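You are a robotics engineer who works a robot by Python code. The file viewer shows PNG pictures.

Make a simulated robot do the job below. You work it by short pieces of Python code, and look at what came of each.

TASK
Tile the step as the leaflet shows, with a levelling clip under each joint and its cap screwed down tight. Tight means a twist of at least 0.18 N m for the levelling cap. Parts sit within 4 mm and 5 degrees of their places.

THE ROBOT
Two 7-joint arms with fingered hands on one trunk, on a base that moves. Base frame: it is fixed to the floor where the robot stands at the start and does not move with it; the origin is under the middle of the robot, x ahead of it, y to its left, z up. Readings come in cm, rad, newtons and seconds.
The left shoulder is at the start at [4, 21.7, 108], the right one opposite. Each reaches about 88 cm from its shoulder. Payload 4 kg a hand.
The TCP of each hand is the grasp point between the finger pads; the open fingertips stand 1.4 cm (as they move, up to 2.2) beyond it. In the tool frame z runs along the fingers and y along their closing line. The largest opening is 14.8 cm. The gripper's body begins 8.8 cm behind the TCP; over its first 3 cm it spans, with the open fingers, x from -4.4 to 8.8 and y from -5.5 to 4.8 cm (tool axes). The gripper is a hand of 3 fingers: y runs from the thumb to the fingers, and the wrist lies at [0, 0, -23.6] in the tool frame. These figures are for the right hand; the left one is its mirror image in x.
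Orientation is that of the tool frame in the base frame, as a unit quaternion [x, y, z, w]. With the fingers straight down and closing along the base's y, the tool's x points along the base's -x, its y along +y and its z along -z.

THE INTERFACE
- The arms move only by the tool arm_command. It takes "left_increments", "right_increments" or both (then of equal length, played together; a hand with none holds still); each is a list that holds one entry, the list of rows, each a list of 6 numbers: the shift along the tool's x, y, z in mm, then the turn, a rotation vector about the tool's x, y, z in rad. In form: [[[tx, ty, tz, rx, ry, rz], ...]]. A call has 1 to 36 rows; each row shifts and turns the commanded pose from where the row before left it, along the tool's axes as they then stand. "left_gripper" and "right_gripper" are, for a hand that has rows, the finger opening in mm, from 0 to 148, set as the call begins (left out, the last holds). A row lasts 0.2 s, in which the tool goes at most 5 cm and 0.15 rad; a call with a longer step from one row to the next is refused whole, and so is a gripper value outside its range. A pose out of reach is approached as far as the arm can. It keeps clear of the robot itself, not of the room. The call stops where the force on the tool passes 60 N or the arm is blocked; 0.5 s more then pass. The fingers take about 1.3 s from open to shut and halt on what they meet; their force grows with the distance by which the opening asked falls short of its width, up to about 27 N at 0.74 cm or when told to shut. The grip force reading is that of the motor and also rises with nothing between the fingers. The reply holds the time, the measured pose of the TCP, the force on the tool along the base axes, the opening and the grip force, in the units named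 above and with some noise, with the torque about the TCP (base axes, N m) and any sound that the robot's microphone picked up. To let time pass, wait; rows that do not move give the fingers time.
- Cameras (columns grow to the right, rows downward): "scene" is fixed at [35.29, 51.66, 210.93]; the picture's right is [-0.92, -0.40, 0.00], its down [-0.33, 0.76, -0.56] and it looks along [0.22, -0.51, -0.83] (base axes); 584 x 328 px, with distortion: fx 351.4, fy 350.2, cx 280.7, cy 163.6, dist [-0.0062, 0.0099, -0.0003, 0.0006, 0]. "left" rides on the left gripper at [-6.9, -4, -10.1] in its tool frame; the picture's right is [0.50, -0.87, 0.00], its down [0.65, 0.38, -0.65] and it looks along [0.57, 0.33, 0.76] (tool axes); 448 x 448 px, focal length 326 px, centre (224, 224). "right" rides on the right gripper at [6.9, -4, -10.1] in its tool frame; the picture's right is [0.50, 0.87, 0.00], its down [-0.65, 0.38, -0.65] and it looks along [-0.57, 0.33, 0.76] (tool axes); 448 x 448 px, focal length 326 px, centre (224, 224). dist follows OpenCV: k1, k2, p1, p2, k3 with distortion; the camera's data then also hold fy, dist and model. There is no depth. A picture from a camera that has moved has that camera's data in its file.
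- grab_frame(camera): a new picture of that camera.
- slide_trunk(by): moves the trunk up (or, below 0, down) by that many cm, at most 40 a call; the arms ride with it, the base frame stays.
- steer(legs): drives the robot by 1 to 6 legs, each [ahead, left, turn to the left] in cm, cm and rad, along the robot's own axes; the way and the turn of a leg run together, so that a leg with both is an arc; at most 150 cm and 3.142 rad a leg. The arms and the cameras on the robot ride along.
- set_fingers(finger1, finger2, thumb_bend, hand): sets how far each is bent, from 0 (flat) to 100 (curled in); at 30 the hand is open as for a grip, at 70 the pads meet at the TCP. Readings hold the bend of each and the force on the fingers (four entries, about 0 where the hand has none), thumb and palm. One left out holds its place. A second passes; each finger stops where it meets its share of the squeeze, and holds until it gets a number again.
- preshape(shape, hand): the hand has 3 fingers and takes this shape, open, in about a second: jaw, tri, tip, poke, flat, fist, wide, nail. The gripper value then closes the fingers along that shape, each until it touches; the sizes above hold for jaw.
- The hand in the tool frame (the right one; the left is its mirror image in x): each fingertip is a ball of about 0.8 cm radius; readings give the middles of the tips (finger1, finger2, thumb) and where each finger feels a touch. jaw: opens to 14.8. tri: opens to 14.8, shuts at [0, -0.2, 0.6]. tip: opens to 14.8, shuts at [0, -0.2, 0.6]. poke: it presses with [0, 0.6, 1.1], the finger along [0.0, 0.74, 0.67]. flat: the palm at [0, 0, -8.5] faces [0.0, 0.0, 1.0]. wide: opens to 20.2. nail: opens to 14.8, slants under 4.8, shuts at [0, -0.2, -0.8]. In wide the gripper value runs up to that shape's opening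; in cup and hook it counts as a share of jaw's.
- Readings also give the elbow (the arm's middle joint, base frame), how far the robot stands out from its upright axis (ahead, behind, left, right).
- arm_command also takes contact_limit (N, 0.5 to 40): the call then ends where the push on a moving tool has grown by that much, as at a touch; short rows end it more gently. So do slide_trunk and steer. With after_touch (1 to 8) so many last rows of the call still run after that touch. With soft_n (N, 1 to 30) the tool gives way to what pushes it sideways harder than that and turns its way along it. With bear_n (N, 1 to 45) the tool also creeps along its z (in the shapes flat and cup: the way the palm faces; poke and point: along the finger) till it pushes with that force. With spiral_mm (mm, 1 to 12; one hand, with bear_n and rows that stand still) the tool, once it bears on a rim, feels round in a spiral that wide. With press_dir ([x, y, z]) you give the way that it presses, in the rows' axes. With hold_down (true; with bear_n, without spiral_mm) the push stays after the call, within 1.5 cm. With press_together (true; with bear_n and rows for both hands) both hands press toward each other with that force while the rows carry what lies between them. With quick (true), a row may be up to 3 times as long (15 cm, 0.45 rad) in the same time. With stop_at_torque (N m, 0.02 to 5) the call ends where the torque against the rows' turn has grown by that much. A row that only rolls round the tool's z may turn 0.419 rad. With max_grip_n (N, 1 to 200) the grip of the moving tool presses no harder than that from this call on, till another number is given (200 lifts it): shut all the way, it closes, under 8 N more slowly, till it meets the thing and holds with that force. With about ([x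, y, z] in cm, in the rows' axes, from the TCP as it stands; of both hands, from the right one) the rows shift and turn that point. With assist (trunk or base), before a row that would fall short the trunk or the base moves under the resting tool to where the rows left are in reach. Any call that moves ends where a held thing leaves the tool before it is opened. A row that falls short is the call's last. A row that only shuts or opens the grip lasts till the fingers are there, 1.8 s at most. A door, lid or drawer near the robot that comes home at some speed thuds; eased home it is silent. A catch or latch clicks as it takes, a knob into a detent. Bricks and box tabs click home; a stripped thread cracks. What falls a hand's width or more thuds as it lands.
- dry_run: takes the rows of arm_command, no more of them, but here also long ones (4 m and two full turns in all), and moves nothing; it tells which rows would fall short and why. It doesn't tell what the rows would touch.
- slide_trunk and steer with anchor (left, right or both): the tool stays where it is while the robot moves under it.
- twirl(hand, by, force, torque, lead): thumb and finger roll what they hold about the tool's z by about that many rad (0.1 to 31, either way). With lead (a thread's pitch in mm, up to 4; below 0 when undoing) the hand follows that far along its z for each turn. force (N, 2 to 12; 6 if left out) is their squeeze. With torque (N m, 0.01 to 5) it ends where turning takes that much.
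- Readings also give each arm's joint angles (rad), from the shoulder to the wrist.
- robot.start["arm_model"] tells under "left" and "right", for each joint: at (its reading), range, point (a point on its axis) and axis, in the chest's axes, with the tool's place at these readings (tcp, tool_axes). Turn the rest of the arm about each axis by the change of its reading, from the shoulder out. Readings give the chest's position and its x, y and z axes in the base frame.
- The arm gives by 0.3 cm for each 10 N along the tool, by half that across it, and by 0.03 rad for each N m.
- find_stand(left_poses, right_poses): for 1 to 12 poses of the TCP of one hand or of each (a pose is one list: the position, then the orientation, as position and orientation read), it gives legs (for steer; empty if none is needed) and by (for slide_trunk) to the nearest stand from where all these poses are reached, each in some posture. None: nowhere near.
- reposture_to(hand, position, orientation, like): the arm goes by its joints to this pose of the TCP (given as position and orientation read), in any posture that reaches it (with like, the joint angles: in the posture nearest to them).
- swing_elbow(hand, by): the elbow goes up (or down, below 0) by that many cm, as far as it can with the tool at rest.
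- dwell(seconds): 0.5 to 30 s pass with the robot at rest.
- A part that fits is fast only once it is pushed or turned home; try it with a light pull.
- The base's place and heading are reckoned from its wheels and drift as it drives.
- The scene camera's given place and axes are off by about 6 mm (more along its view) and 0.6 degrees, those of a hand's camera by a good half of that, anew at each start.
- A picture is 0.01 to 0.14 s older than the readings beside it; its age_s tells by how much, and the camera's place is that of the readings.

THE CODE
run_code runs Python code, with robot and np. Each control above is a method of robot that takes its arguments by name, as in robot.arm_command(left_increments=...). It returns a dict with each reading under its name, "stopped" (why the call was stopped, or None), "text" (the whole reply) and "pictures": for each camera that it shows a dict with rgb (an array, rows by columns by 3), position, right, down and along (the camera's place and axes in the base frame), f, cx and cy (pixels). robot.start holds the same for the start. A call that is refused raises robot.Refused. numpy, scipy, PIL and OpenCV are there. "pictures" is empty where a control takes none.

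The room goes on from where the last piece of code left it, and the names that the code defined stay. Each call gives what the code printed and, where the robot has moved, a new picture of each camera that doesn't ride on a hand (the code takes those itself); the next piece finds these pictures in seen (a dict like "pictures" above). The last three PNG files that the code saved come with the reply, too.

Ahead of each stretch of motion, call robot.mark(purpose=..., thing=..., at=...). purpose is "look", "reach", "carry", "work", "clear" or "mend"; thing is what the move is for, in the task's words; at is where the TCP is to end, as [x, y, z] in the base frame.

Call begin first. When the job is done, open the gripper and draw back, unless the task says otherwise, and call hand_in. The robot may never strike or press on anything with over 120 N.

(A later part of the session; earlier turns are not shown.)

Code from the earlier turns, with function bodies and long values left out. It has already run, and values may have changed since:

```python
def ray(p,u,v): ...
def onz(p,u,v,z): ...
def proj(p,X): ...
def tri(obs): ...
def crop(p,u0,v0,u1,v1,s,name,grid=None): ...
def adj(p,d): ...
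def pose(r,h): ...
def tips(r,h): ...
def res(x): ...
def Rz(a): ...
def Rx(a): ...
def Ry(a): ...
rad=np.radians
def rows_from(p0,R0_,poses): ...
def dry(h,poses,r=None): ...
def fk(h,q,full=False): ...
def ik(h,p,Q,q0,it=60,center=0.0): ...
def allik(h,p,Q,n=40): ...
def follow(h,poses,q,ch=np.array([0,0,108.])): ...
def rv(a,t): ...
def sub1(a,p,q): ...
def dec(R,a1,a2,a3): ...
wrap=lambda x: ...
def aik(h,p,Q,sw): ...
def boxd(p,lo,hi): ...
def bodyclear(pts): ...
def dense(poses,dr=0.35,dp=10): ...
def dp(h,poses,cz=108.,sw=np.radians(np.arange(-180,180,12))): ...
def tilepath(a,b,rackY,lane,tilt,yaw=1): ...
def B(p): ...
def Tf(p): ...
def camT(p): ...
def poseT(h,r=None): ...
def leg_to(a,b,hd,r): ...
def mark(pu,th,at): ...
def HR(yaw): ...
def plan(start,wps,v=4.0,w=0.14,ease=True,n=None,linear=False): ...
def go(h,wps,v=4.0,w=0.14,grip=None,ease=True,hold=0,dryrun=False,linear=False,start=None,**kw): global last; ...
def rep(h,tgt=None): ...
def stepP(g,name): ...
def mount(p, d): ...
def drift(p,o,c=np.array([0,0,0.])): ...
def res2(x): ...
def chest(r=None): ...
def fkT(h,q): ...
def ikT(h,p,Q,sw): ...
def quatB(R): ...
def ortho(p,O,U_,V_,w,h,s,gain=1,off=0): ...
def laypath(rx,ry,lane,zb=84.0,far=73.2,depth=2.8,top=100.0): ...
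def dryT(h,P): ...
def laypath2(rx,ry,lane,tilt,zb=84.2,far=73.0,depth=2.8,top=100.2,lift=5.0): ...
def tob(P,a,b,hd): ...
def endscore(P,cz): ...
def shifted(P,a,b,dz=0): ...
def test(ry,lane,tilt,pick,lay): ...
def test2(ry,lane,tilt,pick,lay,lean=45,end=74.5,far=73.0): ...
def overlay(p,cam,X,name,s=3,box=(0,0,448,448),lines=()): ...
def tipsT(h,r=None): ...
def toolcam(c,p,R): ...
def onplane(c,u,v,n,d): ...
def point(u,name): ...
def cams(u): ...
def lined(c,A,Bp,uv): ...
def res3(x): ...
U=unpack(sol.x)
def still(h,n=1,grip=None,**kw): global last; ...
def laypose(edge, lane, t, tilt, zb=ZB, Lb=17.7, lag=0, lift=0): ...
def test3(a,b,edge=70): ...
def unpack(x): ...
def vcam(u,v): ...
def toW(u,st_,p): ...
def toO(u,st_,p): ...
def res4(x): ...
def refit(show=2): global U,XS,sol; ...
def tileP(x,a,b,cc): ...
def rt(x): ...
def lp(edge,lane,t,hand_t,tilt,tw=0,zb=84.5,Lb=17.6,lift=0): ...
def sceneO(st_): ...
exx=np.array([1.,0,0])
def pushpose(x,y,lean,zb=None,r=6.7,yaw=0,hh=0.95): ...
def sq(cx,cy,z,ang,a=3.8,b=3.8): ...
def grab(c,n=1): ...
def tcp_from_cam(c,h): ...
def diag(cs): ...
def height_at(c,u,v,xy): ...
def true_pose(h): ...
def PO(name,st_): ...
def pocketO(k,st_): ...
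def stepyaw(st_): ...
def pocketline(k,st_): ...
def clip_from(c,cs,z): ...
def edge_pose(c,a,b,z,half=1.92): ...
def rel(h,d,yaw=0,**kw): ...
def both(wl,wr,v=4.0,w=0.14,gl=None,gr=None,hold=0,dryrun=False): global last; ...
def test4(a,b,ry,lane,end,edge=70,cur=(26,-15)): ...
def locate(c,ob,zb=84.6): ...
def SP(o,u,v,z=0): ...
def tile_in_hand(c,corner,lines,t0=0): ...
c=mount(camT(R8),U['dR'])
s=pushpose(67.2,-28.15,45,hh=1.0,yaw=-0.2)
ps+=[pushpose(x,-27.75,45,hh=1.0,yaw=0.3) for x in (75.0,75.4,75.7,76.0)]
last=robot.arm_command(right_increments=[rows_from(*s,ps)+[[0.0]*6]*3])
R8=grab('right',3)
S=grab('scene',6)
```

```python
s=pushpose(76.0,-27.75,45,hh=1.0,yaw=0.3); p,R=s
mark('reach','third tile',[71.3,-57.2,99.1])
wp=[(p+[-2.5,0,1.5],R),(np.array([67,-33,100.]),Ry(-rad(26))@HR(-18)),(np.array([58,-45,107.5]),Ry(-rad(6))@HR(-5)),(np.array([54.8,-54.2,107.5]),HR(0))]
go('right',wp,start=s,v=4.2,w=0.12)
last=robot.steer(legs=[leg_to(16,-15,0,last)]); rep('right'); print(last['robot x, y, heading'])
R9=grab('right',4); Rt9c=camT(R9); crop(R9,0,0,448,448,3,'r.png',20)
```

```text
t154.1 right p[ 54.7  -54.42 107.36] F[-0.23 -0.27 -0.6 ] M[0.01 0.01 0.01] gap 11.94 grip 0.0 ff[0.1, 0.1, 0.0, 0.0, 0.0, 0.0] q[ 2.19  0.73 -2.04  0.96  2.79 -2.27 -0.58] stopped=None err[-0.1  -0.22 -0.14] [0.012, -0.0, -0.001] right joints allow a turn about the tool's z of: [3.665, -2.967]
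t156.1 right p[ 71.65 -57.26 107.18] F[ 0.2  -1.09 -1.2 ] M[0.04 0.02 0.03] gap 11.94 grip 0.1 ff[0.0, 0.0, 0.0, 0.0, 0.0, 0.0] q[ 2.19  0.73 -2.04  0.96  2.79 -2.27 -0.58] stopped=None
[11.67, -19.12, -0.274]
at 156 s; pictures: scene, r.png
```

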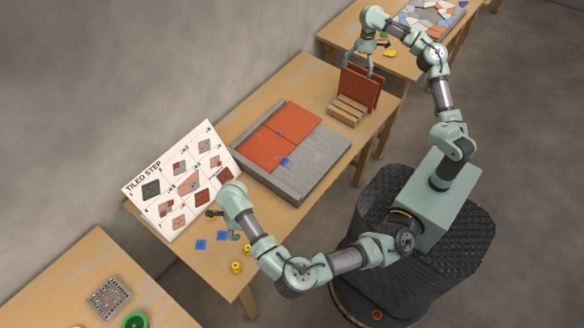

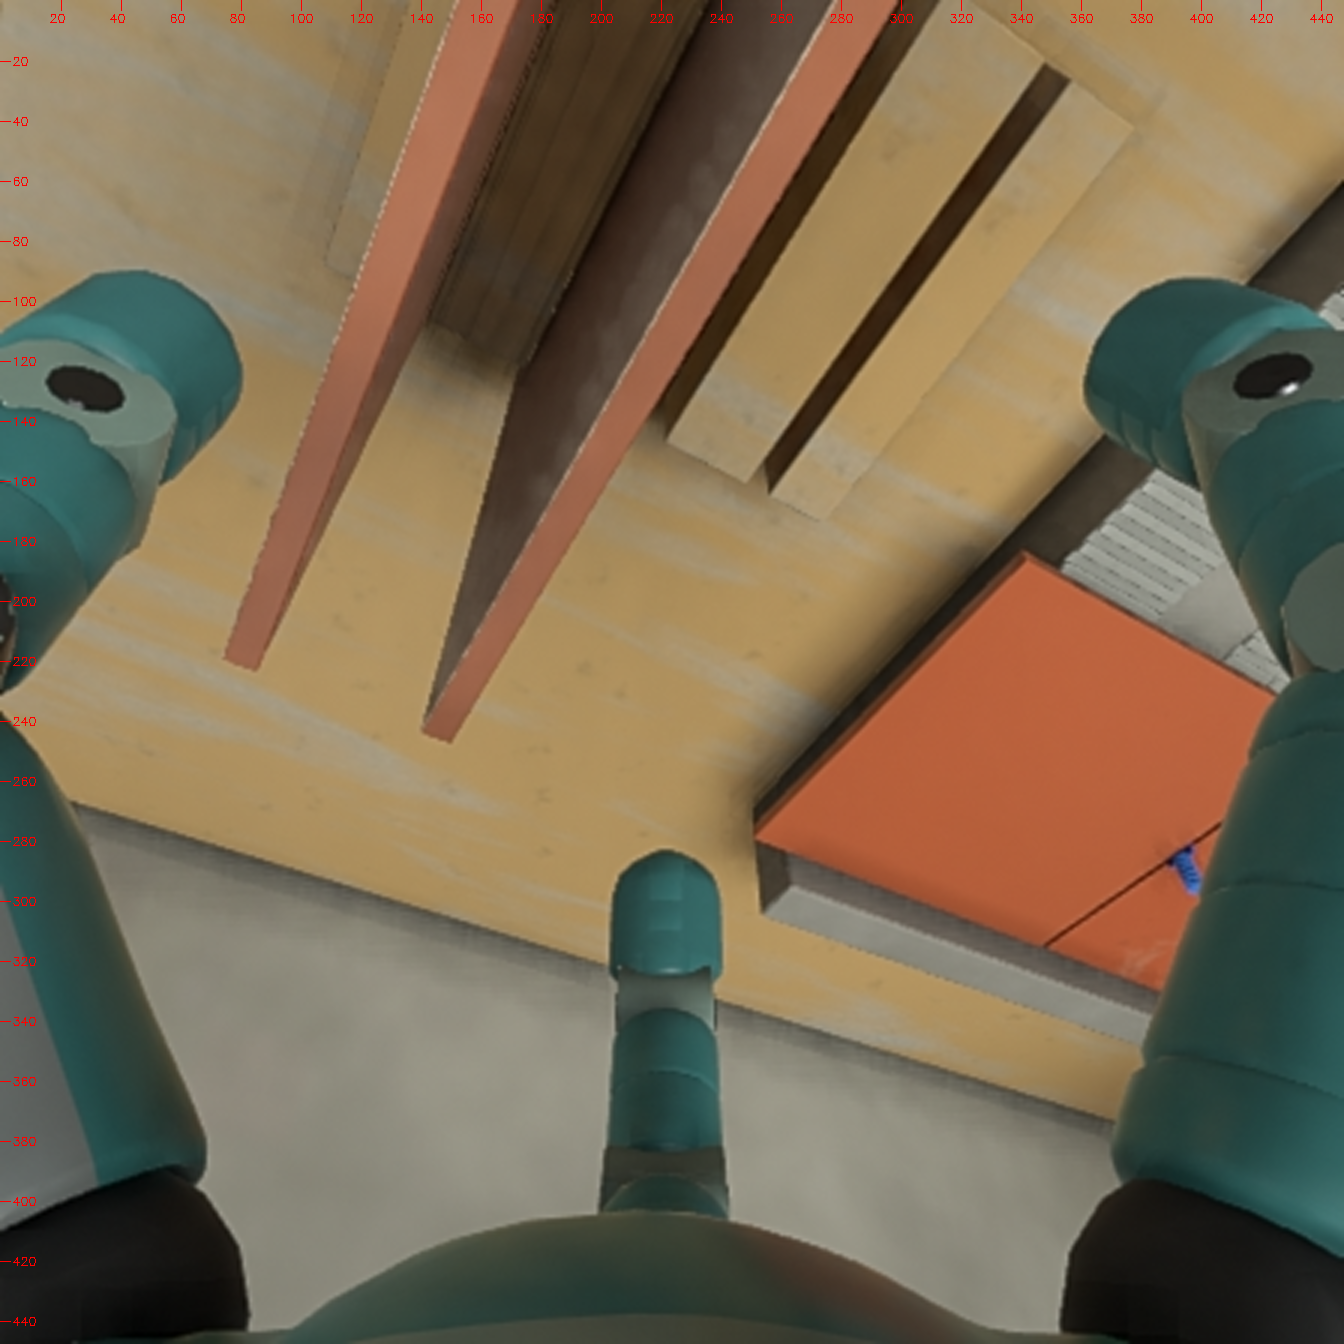

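```python
c=mount(Rt9c,U['dR']); a,b=onz(c,145.3,245.3,100.7),onz(c,288,0,100.7); print(a,b,onz(c,79.7,221.3,100.7))
d=(b-a)/np.linalg.norm(b-a); ctr=a+9.95*d; yw=np.degrees(np.arctan2(-d[1],-d[0])); print(ctr,yw)
go('right',[((ctr[0],ctr[1]+0.48,102.8),HR(yw))],v=1.0,grip=36,start=true_pose('right'),hold=1)
print(last['right_fingertips'])
R3b=grab('right',2); c=mount(camT(R3b),U['dR']); overlay(R3b,c,tipsT('right'),'r.png',s=2,lines=[[a,ctr+4*d]])
```

```text
[ 81.39 -57.92 100.7 ] [ 64.61 -58.01 100.7 ] [ 81.4  -62.54 100.7 ]
[ 71.44 -57.97 100.7 ] 0.3059063160959944
t158.1 right p[ 71.31 -57.5  103.08] F[-0.03  0.82 -1.1 ] M[0.01 0.01 0.  ] gap 3.21 grip 0.0 ff[0.0, 0.0, 0.0, 0.0, 0.0, 0.0] q[ 2.13  0.81 -2.    1.1   2.66 -2.15 -0.59] stopped=None err[-0.13 -0.01  0.28] [0.003, -0.006, -0.0] right joints allow a turn about the tool's z of: [3.84, -2.967]
[[1.07, 0.77, 0.08], [-1.12, 0.64, 0.11], [0.01, -1.95, 0.32]]
at 158 s; pictures: scene, r.png
```

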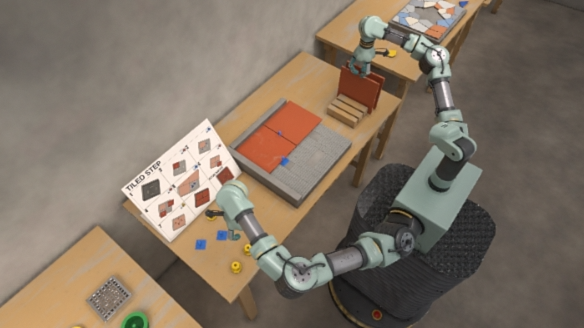

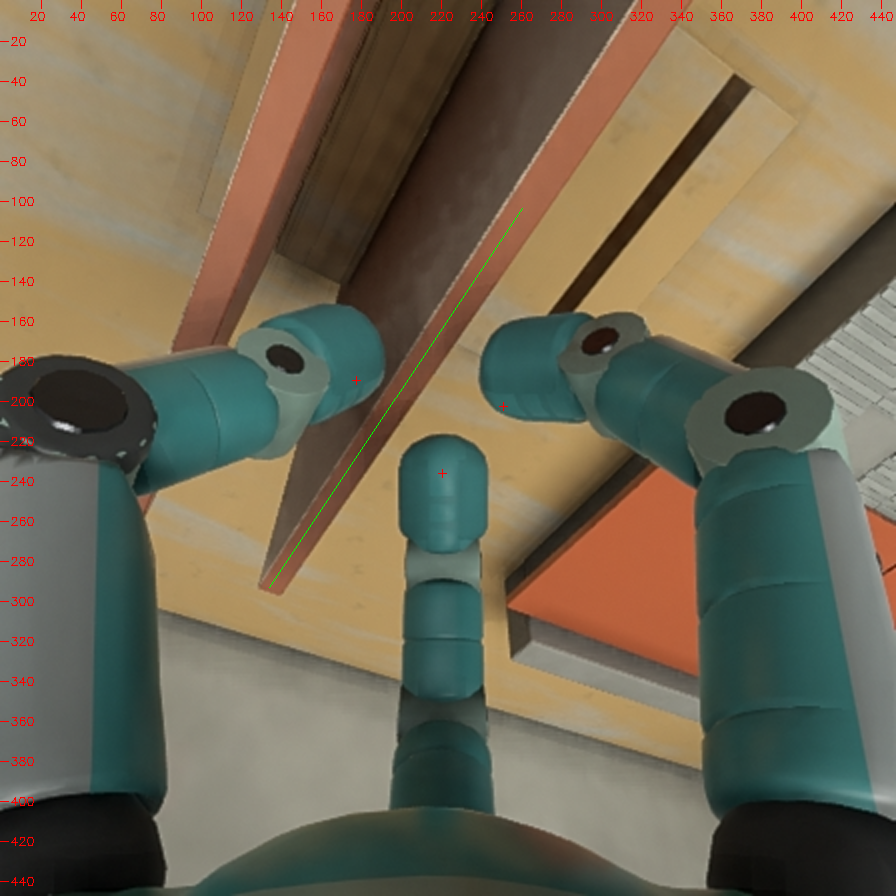

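```python
go('right',[((ctr[0],ctr[1]+0.48,99.05),HR(yw))],v=0.6,start=true_pose('right'),contact_limit=5)
if not last['stopped']:
    still('right',8,0)
    for a_,b_ in [(-1,-2),(-1,-6),(0,-4),(-2,-4)]: test4(a_,b_,ctr[1]+0.48,-7.6,56.5,cur=(16,-15))
R4=grab('right',1); crop(R4,0,0,448,448,2,'r2.png',20)
```

```text
t160.3 right p[ 71.43 -57.59  99.1 ] F[-0.7  -0.09  0.7 ] M[-0.06 -0.01 -0.03] gap 3.56 grip 0.0 ff[0.0, 0.1, 0.1, 0.1, 1.0, 0.1] q[ 2.06  0.84 -1.97  1.17  2.57 -2.07 -0.6 ] stopped=None err[-0.01 -0.1   0.05] [-0.002, 0.002, 0.002] right joints allow a turn about the tool's z of: [3.84, -2.967]
t163.4 right p[ 71.39 -57.58  98.93] F[-1.44  0.32 -1.9 ] M[ 0.01  0.04 -0.02] gap 0.93 grip 27.4 ff[0.0, 0.0, 0.0, 0.0, 24.5, 0.1] q[ 2.06  0.84 -1.97  1.17  2.57 -2.07 -0.6 ] stopped=None right joints allow a turn about the tool's z of: [3.84, -2.967]
[[0.36, 0.52, 0.49], [-0.59, 0.48, 0.41], [0.06, -1.29, 0.52]] [71.0, 71.0, 66.0]
-1 -2 29 every row is in reach
-1 -6 29 every row is in reach
0 -4 29 every row is in reach
-2 -4 29 right hand would fall short: row 6, 7 (row 6: the arm is stretched; short by 2.4 cm and 0.087 rad; another posture of the arm reaches the last pose; with assist the robot
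at 163 s; pictures: scene, r2.png
```

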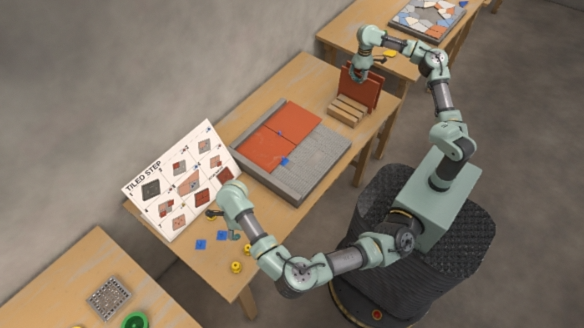

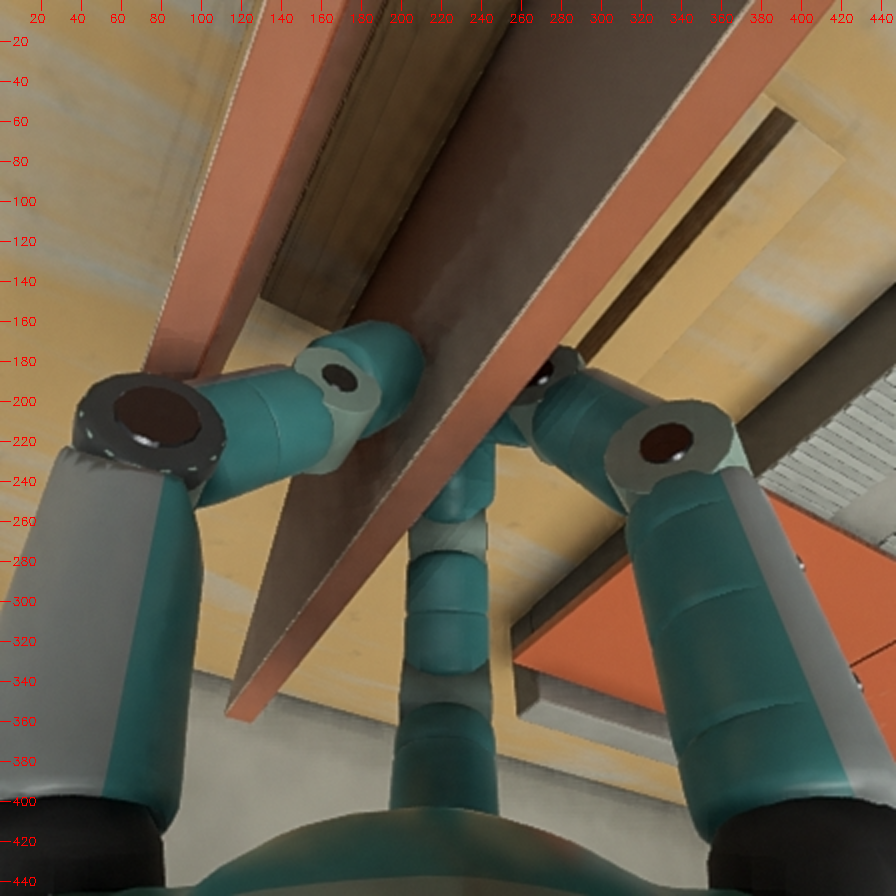

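```python
mark('carry','third tile',[54.5,-7.5,85.4])
s=true_pose('right')
wp=[(s[0]+[0,0,2.5],s[1]),(s[0]+[0,0.2,5.6],s[1]),(np.array([72.5,-47,106]),HR(-18)),(np.array([76,-27,106]),HR(-90))]
go('right',wp,v=3.0,w=0.13,start=s)
last=robot.steer(legs=[leg_to(-0.5,-3,0,last)]); rep('right'); print(last['robot x, y, heading'])
w1=lp(69,-8.6,12,15,-1.0,-1.5,zb=84.55,Lb=17.35,lift=1.6)
go('right',[w1],v=2.5,w=0.08,start=true_pose('right'),hold=1)
R5=grab('right',4); Rt5=camT(R5); crop(R5,0,0,448,448,3,'r.png',20); S=grab('scene',6); crop(S,215,80,375,240,7,'s1.png',10)
```

```text
t168.0 right p[ 76.05 -27.05 106.25] F[ 0.42 -0.4  -6.7 ] M[ 0.01 -0.02 -0.01] gap 0.9 grip 27.3 ff[0.0, 0.0, 0.1, 0.0, 24.0, 0.0] q[ 2.08  0.21 -1.89  0.89  2.82 -2.14  1.39] stopped=None err[ 0.05 -0.05  0.25] [0.003, 0.0, -0.001] right joints allow a turn about the tool's z of: [1.571, -4.887]
t169.8 right p[ 59.2  -15.27 106.08] F[ 0.55  0.26 -7.1 ] M[0.   0.   0.01] gap 0.9 grip 27.4 ff[0.0, 0.1, 0.0, 0.1, 23.9, 0.1] q[ 2.07  0.21 -1.89  0.89  2.82 -2.14  1.38] stopped=None
[-1.72, -2.47, -0.282]
t171.5 right p[ 65.62  -8.45 103.92] F[-0.85  0.8  -7.4 ] M[0.02 0.08 0.  ] gap 0.92 grip 26.5 ff[0.0, 0.0, 0.0, 0.0, 25.5, 0.0] q[ 1.96  0.1  -1.74  0.84  2.36 -1.84  1.28] stopped=None err[-0.23  0.15  0.18] [0.001, -0.001, 0.003] right joints allow a turn about the tool's z of: [1.92, -4.538]
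at 172 s; pictures: scene, r.png, s1.png
```

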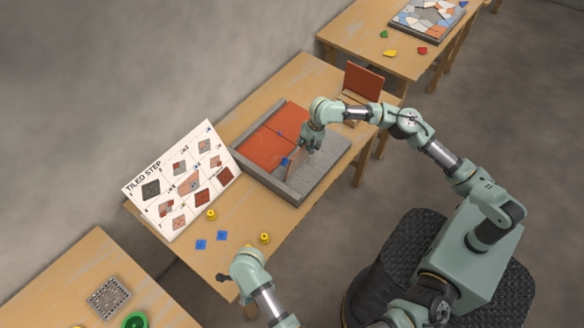

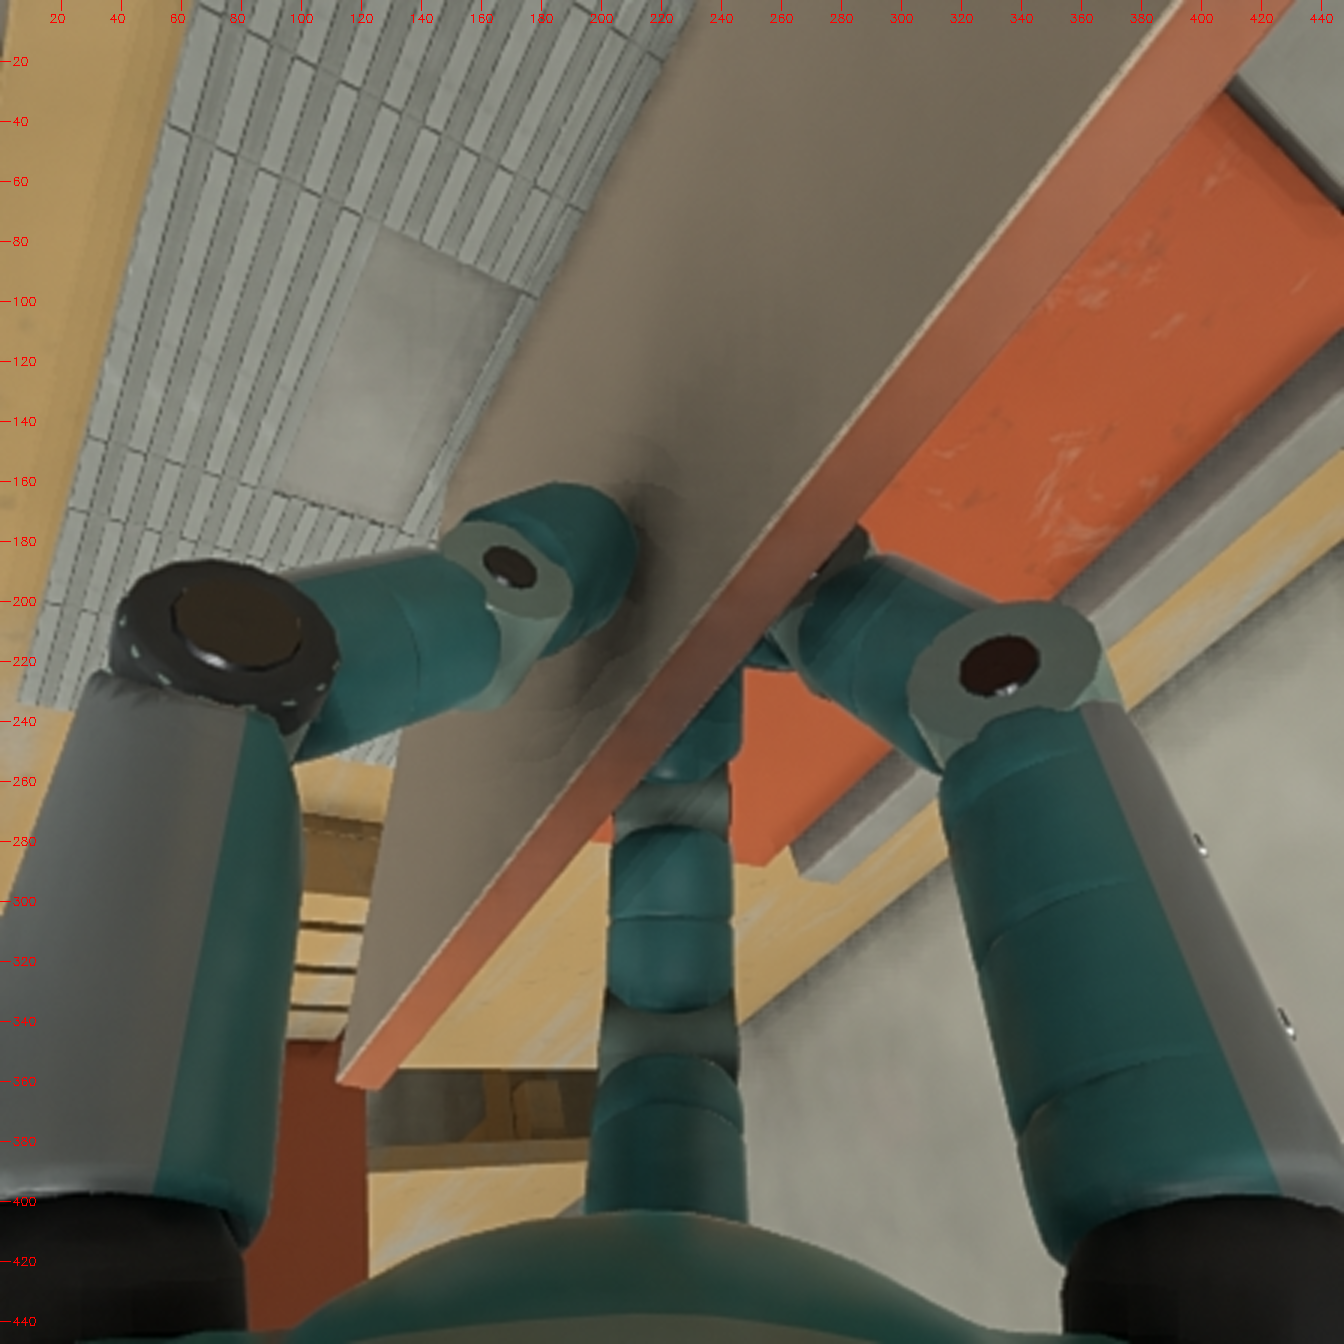

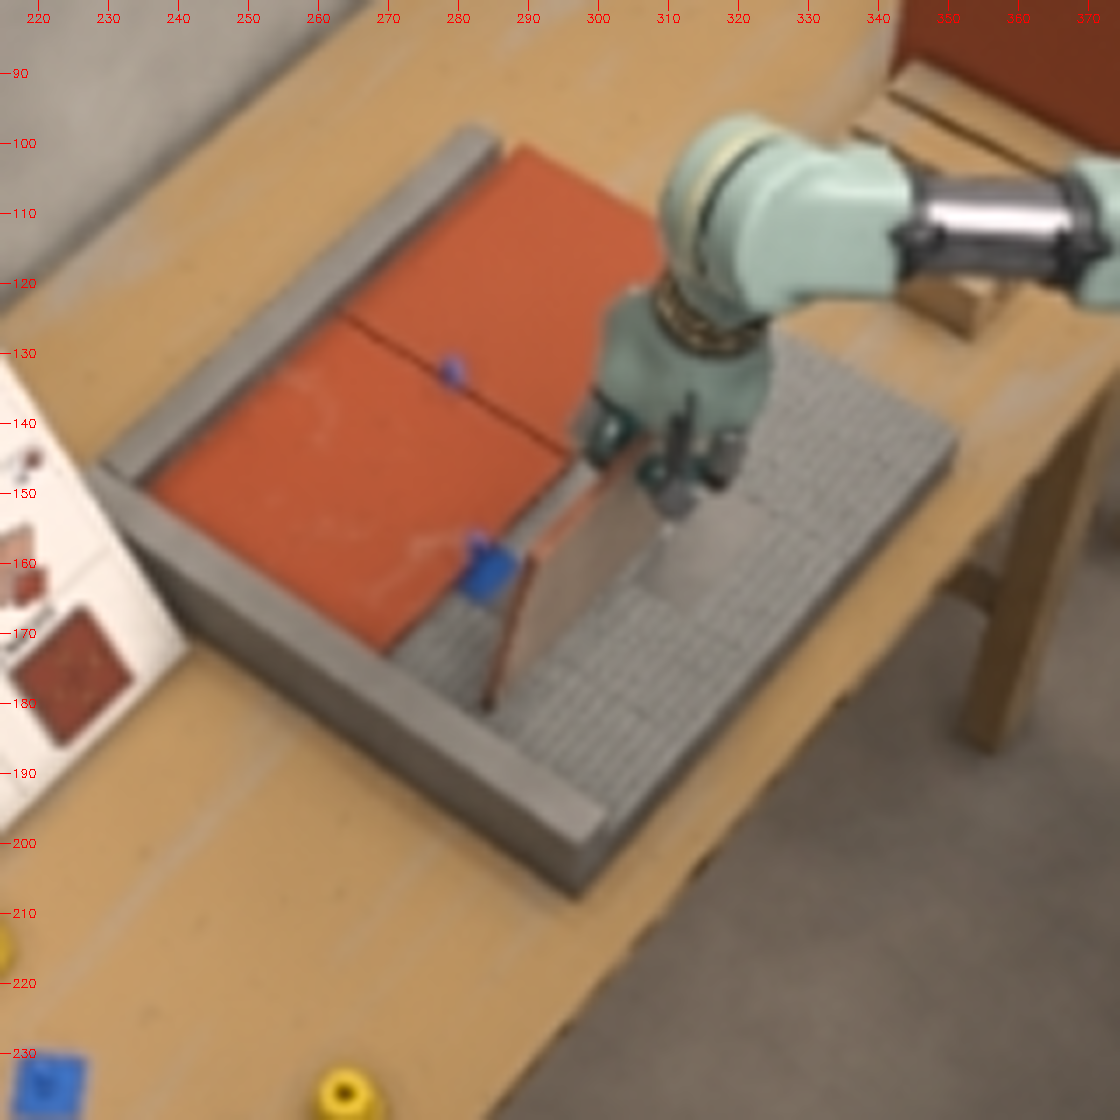

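```python
c=mount(Rt5,U['dR']); c['raw']=Rt5
SO3=locate(c,{'nr top':(5.5,233),'N nl':(122,71.5),'N fl':(172.5,96.5),'N fr':(133.5,175.5),'N nr':(90,163.5),'fr in top':(267,291),'fr out top':(279,294)},zb=84.4)
x=tile_in_hand(c,[(111.7,360),(126,363)],[('top',(389,0)),('top',(254,174)),('bot',(232,0)),('bot',(179,99)),('bot',(150,160)),('side',(131,252))],t0=12)
print(SP(SO3,38,0),SP(SO3,27,0),SP(SO3,20,0),'wall by tile1 edge',onz(c,407,30,85.2),onz(c,447,72,85.2))
```

```text
step [96.03  3.26] yaw 0.57 dz -0.06 res [-1.1  1.8  3.1  1.6 -1.1 -2.  -2.1 -0.   0.1 -0.2  0.2 -0.1  0.3 -1.5 -0.4]
rot [-1.48  1.04 -0.38] off [-0.17 -0.13 -0.21] res [ 0.1  0.1  0.5 -0.2 -1.7 -0.6 -0.7  0.3 -0.7 -0.3 -1.2  1.5 -0.1]
corners [array([68.45,  0.95, 85.48]), array([ 68.33, -19.04,  86.  ]), array([ 64.65,   1.49, 105.11]), array([ 64.53, -18.5 , 105.63])]
[58.03  2.88  0.  ] [69.03  2.99  0.  ] [76.03  3.06  0.  ] wall by tile1 edge [83.93  2.69 85.2 ] [91.97  2.66 85.2 ]
at 172 s; pictures: none, as the robot has not moved
```

```python
s=true_pose('right'); lane=s[0][1]+1.0; print(lane)
go('right',[lp(69,lane,12,16,-2.4,-2.2,zb=84.55,Lb=17.35,lift=0.7),lp(69,lane,12,16,-2.4,-2.2,zb=84.55,Lb=17.35,lift=-0.5)],v=0.35,w=0.02,ease=False,contact_limit=3,start=s)
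tp=true_pose('right')[0]; dz=tp[2]-lp(69,lane,12,16,-2.4,-2.2,zb=84.55,Lb=17.35)[0][2]; print(tp,dz)
R5=grab('right',4); Rt5=camT(R5); crop(R5,0,0,448,448,3,'r.png',20); S=grab('scene',6); crop(S,255,130,335,210,10,'s1.png',10)
```

```text
-7.440843783016758
t173.8 right p[ 65.82  -7.46 102.19] F[-0.59  0.25 -5.7 ] M[0.02 0.05 0.04] gap 0.92 grip 27.3 ff[0.0, 0.0, 0.0, 0.0, 25.5, 0.1] q[ 1.93  0.11 -1.73  0.9   2.3  -1.77  1.28] stopped=stopped in row 8 (right hand): the force on the tool changed by as much as was asked; the commanded pose now lies on the row's line, as far along as the tool got err[-0.02 -0.01  0.55] [-0.003, 0.001, 0.004] right joints allow a turn about the tool's z of: [2.094, -4.538] stopped in row 8 (right hand): the force on the tool changed by as much as was asked; the commanded pose now lies on the row's line, as far along as the tool got
[ 65.82  -7.48 102.05] -0.08591584732111812
at 174 s; pictures: scene, r.png, s1.png
```

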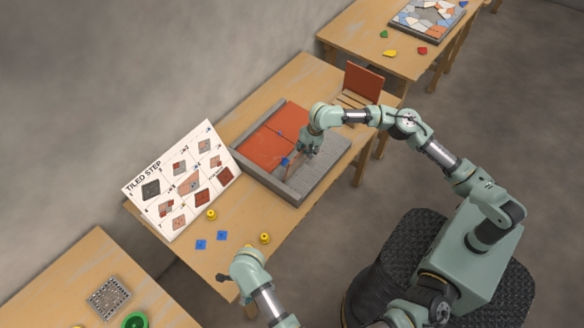

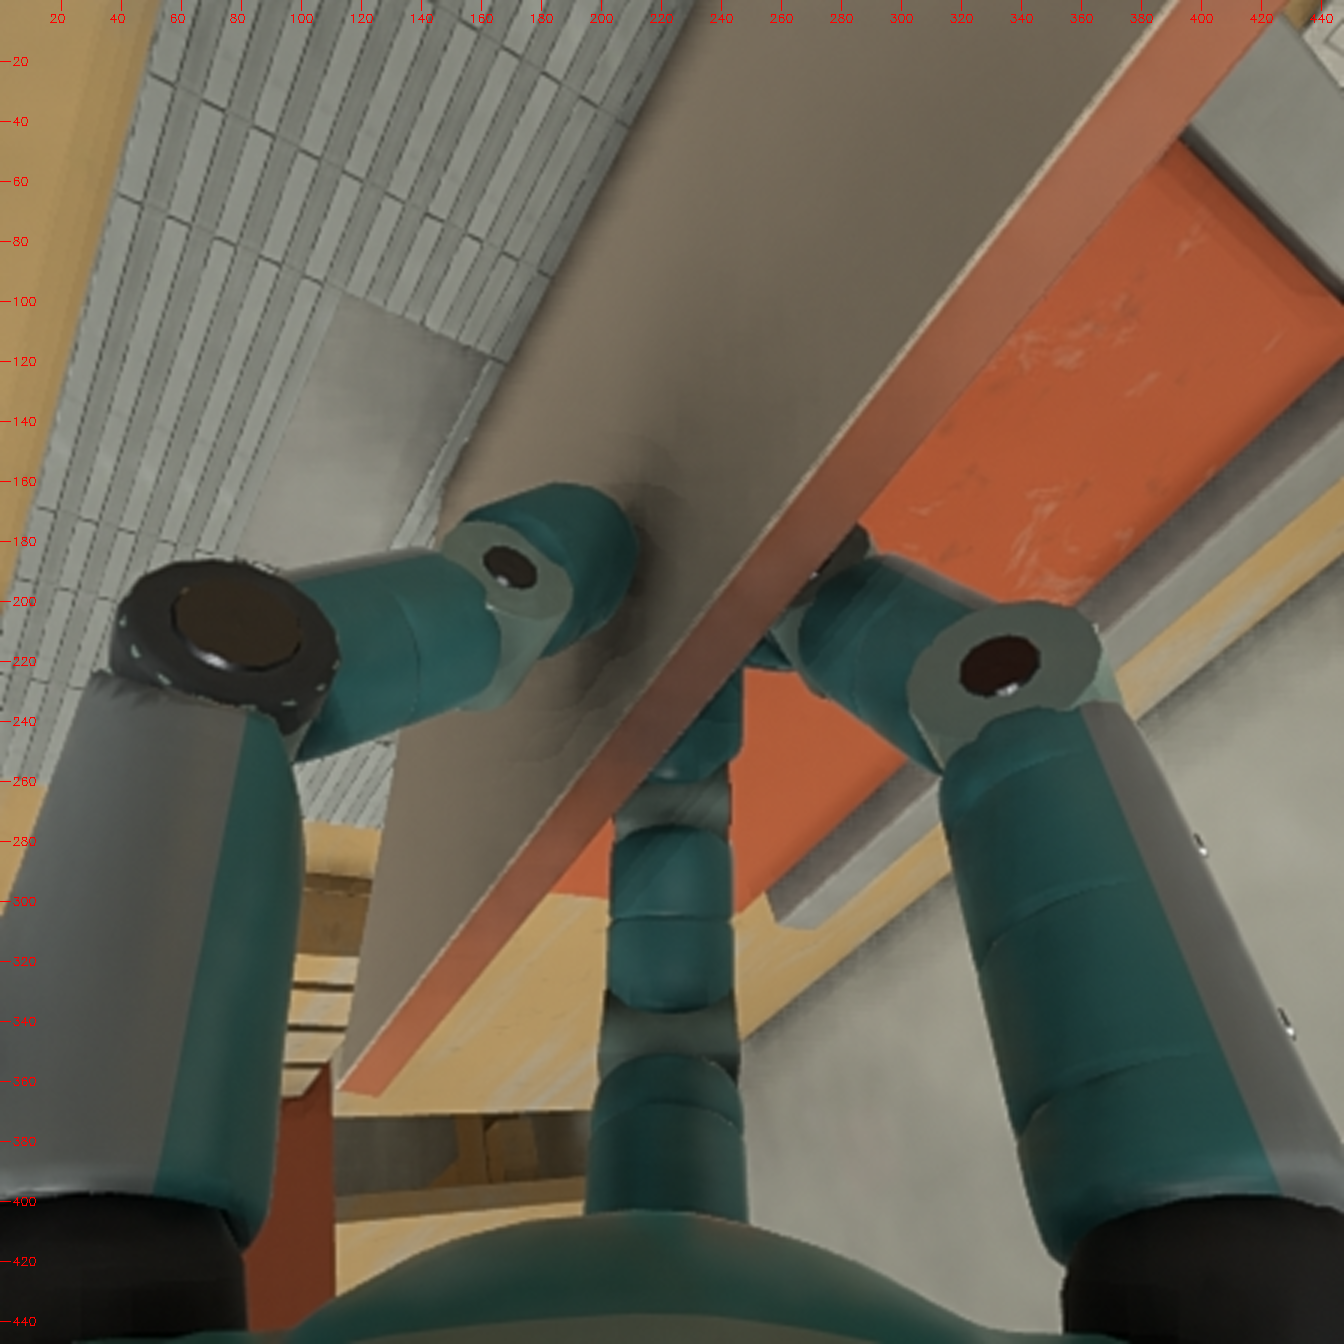

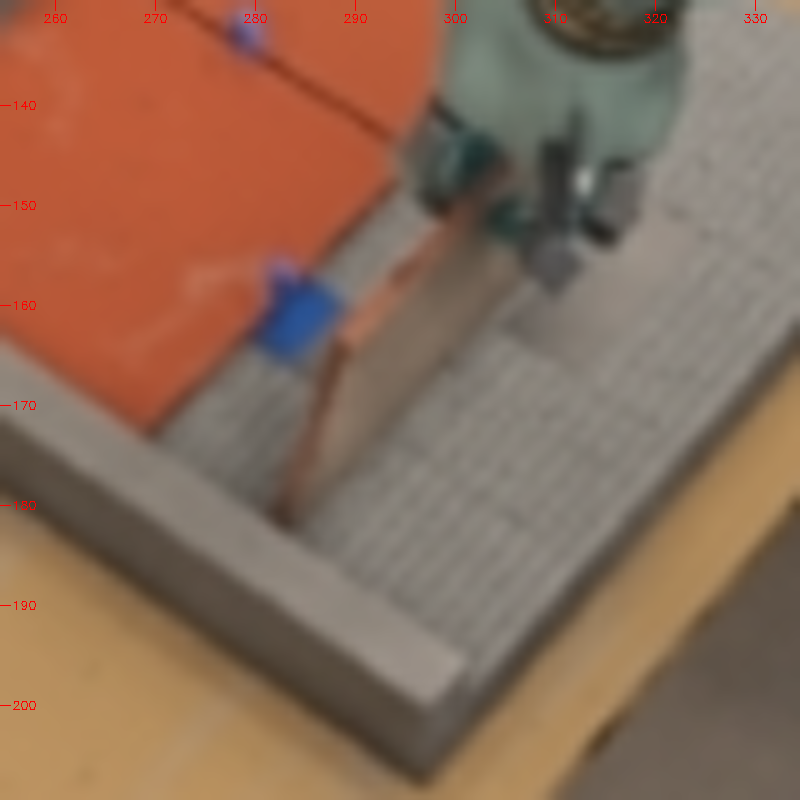

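```python
Lb=17.3; lane=-7.55
wp=[lp(e,lane,t,ht,-2.2,tw,zb=84.55,Lb=Lb) for t,ht,e,tw in [(20,22,69,-2.2),(30,31,69,-2),(40,40,69,-2),(50,49,69.2,-1.5),(60,58,69.9,-1),(70,67,71,-0.5),(80,76,71.8,0),(86,81,72.1,0)]]
go('right',wp,v=2.5,w=0.11,start=true_pose('right'),hold=2); print(last['right_mean force'])
R7=grab('right',2); crop(R7,0,0,448,448,2,'r.png',20); S=grab('scene',6); crop(S,255,130,355,220,9,'s1.png',10)
```

```text
t177.7 right p[54.4  -7.46 86.69] F[-0.76 -0.63 -3.1 ] M[ 0.01 -0.08  0.  ] gap 0.9 grip 27.1 ff[0.0, 0.0, 0.0, 0.1, 27.5, 0.0] q[ 1.44  0.29 -2.1   2.14  0.72 -2.33  2.9 ] stopped=None err[-0.01  0.11  0.26] [-0.006, -0.004, -0.005] right joints allow a turn about the tool's z of: [1.745, -6.283]
[-0.6, 0.19, -3.1]
at 178 s; pictures: scene, r.png, s1.png
```

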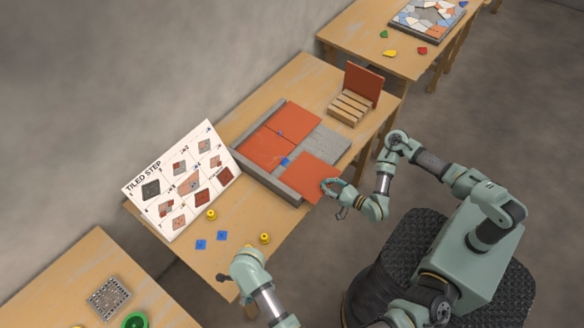

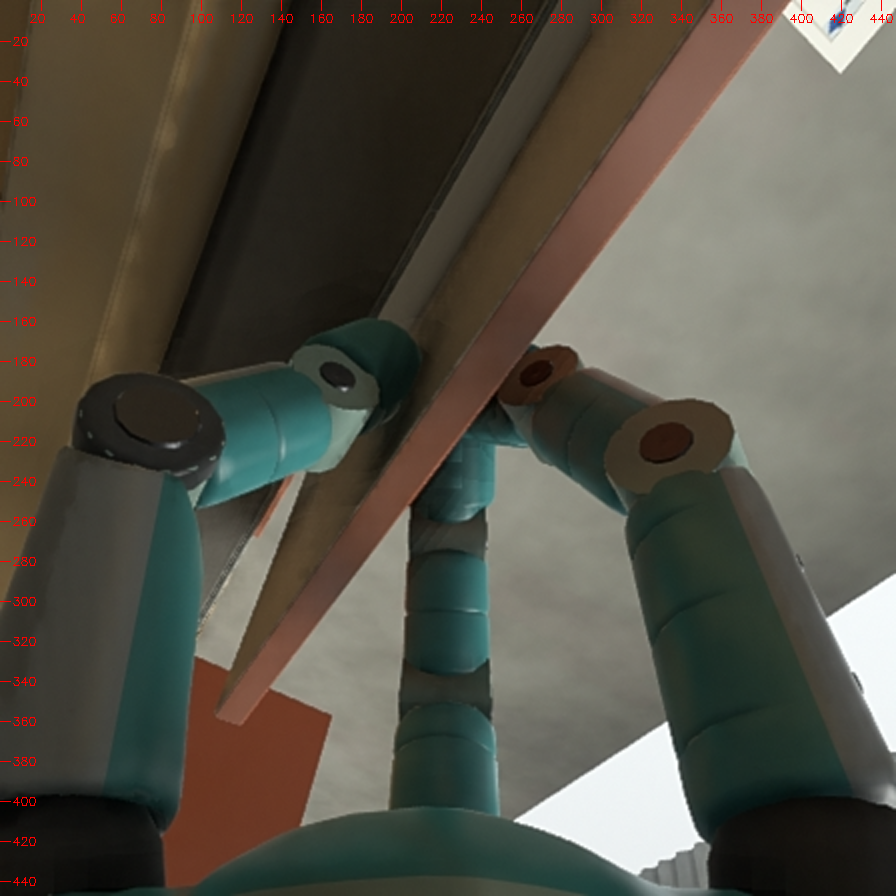

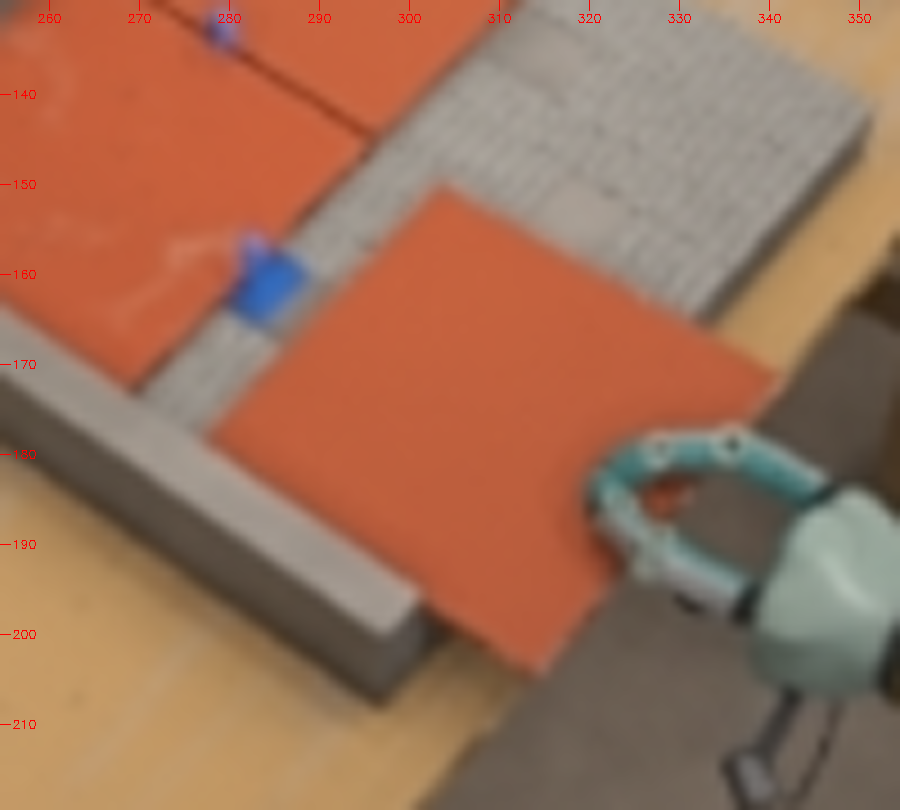

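```python
print(last.keys())
print(last['text'])
print(poseT('right'))
```

```text
dict_keys(['stopped', 'text', 't', 'left_position', 'left_orientation', 'left_wrist_force', 'left_mean force', 'left_moment', 'left_finger_gap', 'left_grip_force', 'left_shape', 'left_bend', 'left_finger forces', 'left_fingertips', 'left_joint angles', 'left_elbow', 'right_position', 'right_orientation', 'right_wrist_force', 'right_mean force', 'right_moment', 'right_finger_gap', 'right_grip_force', 'right_shape', 'right_bend', 'right_finger forces', 'right_fingertips', 'right_touch', 'right_joint angles', 'right_elbow', "right joints allow a turn about the tool's z of", 'trunk travel left (down, up)', 'robot x, y, heading', 'stands out', 'chest position', 'chest axes', 'pictures'])
t: 177.7
left_position: [55.53, 30.42, 101.61]
left_orientation: [-0.417, 0.909, -0.004, -0.001]
left_wrist_force: [0.2, -0.9, 0.0]
left_mean force: [0.01, 0.04, 0.05]
left_moment: [-0.02, -0.01, -0.01]
left_finger_gap: 3.2
left_grip_force: 0.2
left_shape: jaw
left_bend: [61.0, 61.0, 61.0]
left_finger forces: [0.1, 0.1, 0.0, 0.0, 0.0, 0.0]
left_fingertips: [[-2.08, 1.19, 0.54], [2.13, 1.21, 0.57], [-0.06, -2.45, 0.67]]
left_joint angles: [2.334, 1.108, -2.131, 1.489, -2.005, 2.147, -0.859]
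left_elbow: [30.94, 43.45, 120.13]
right_position: [50.31, -21.99, 86.69]
right_orientation: [0.598, 0.468, 0.401, 0.513]
right_wrist_force: [-0.9, -0.4, -3.1]
right_mean force: [-0.6, 0.19, -3.1]
right_moment: [-0.01, -0.08, 0.0]
right_finger_gap: 0.9
right_grip_force: 27.1
right_shape: jaw
right_bend: [71.0, 71.0, 66.0]
right_finger forces: [0.0, 0.0, 0.0, 0.1, 27.5, 0.0]
right_fingertips: [[0.37, 0.41, 0.32], [-0.66, 0.42, 0.23], [0.01, -1.41, 0.48]]
right_touch: [-, -, [0.02, -0.86, 0.49]]
right_joint angles: [1.443, 0.286, -2.105, 2.14, 0.716, -2.335, 2.901]
right_elbow: [27.72, -41.52, 102.17]
right joints allow a turn about the tool's z of: [1.745, -6.283]
trunk travel left (down, up): [-25.0, 25.6]
robot x, y, heading: [-1.72, -2.46, -0.282]
stands out: [57.0, 27.6, 60.4, 36.7]
chest position: [-1.34, -2.33, 108.22]
chest axes: [[0.96, -0.2799, -0.0021], [0.2799, 0.96, -0.0008], [0.0022, 0.0002, 1.0]]
(array([54.4 , -7.46, 86.69]), array([[-0.03,  0.15,  0.99],
       [ 1.  ,  0.01,  0.03],
       [-0.  ,  0.99, -0.15]]))
at 178 s; pictures: none, as the robot has not moved
```

```python
print(true_pose('right'))
g=grab('right',3); cR=mount(camT(g),U['dR']); crop(g,0,0,448,448,2,'r.png',40)
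s_=grab('scene',3); crop(s_,200,40,500,260,4,'s.png',20)
```

```text
(array([54.44, -7.48, 86.66]), array([[-0.03,  0.15,  0.99],
       [ 1.  ,  0.  ,  0.03],
       [ 0.  ,  0.99, -0.15]]))
at 178 s; pictures: r.png, s.png
```

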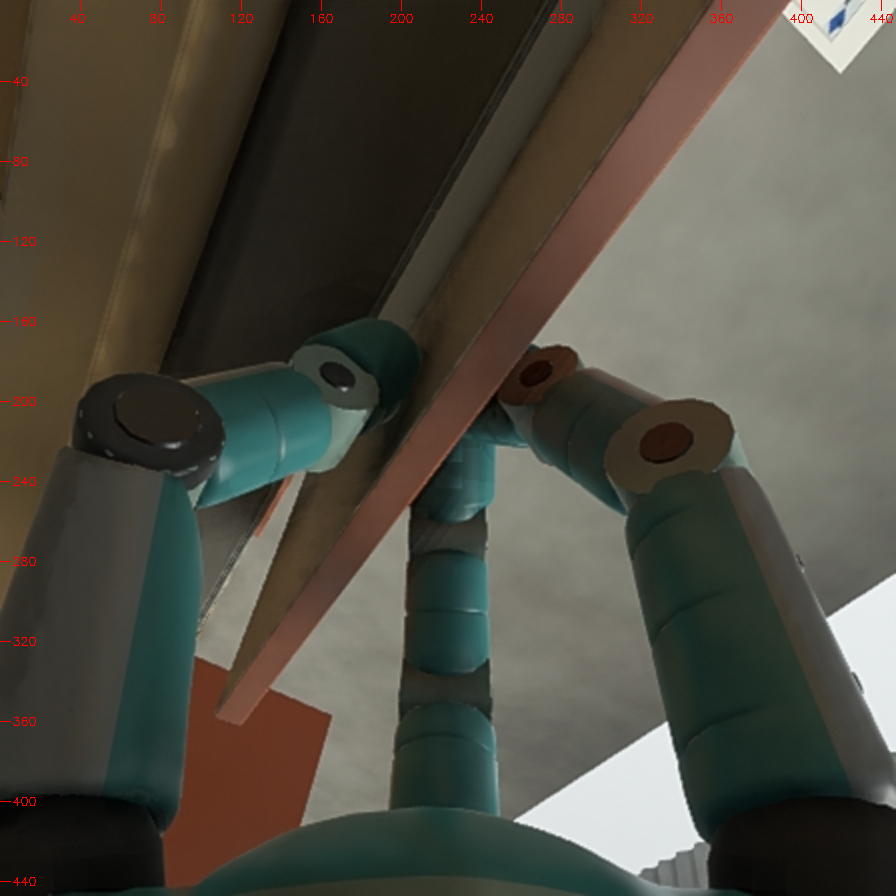

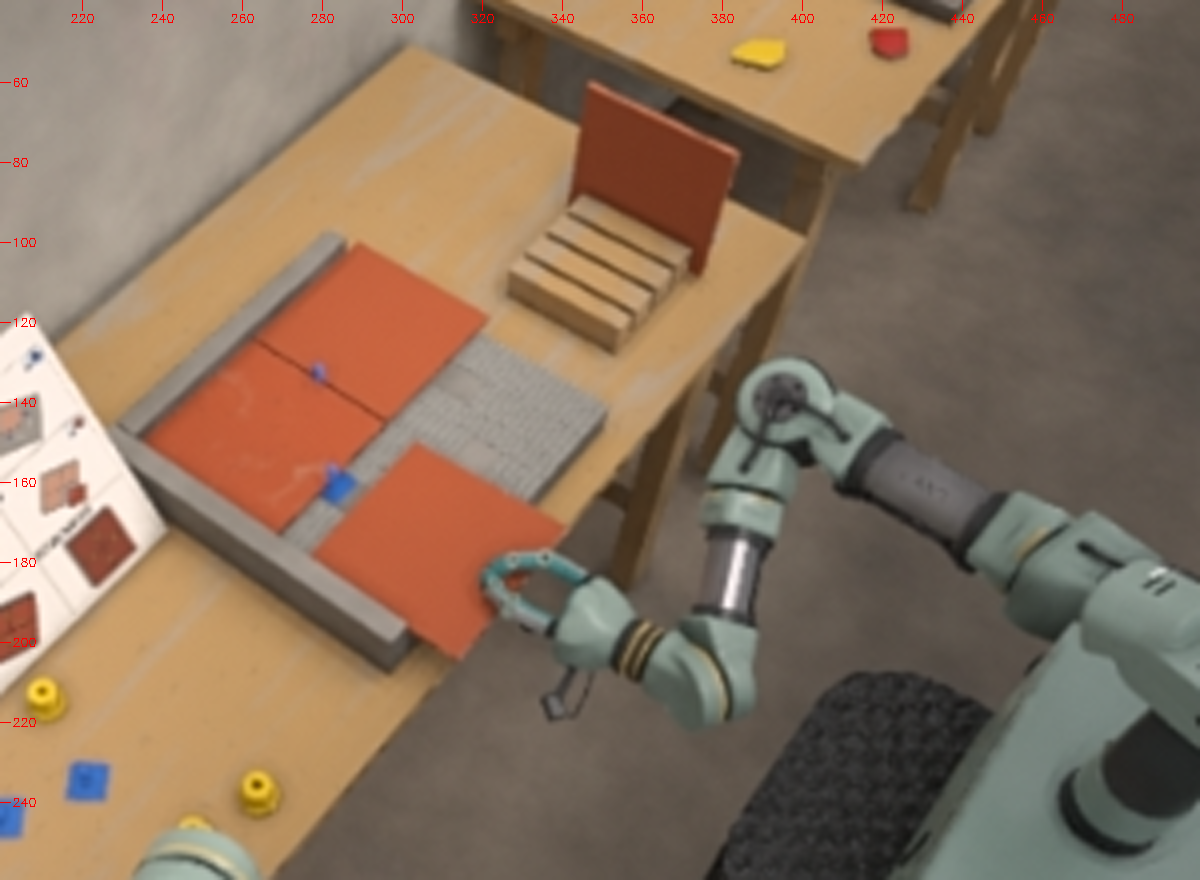

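```python
s=true_pose('right')
go('right',[(np.array([s[0][0],s[0][1],85.35]),s[1])],v=0.6,start=s,hold=2)
print(last['right_mean force'])
g=grab('right',2); crop(g,0,0,448,448,2,'r.png',40)
```

```text
t179.1 right p[54.53 -7.52 85.56] F[-2.03 -0.16  2.6 ] M[ 0.   -0.24 -0.03] gap 0.9 grip 27.1 ff[0.1, 0.0, 0.1, 0.0, 24.6, 0.0] q[ 1.35  0.32 -2.03  2.11  0.6  -2.29  2.78] stopped=None err[ 0.08 -0.04  0.21] [0.0, -0.009, -0.0] right joints allow a turn about the tool's z of: [1.745, -6.283]
[-1.49, 0.3, 2.09]
at 179 s; pictures: scene, r.png
```

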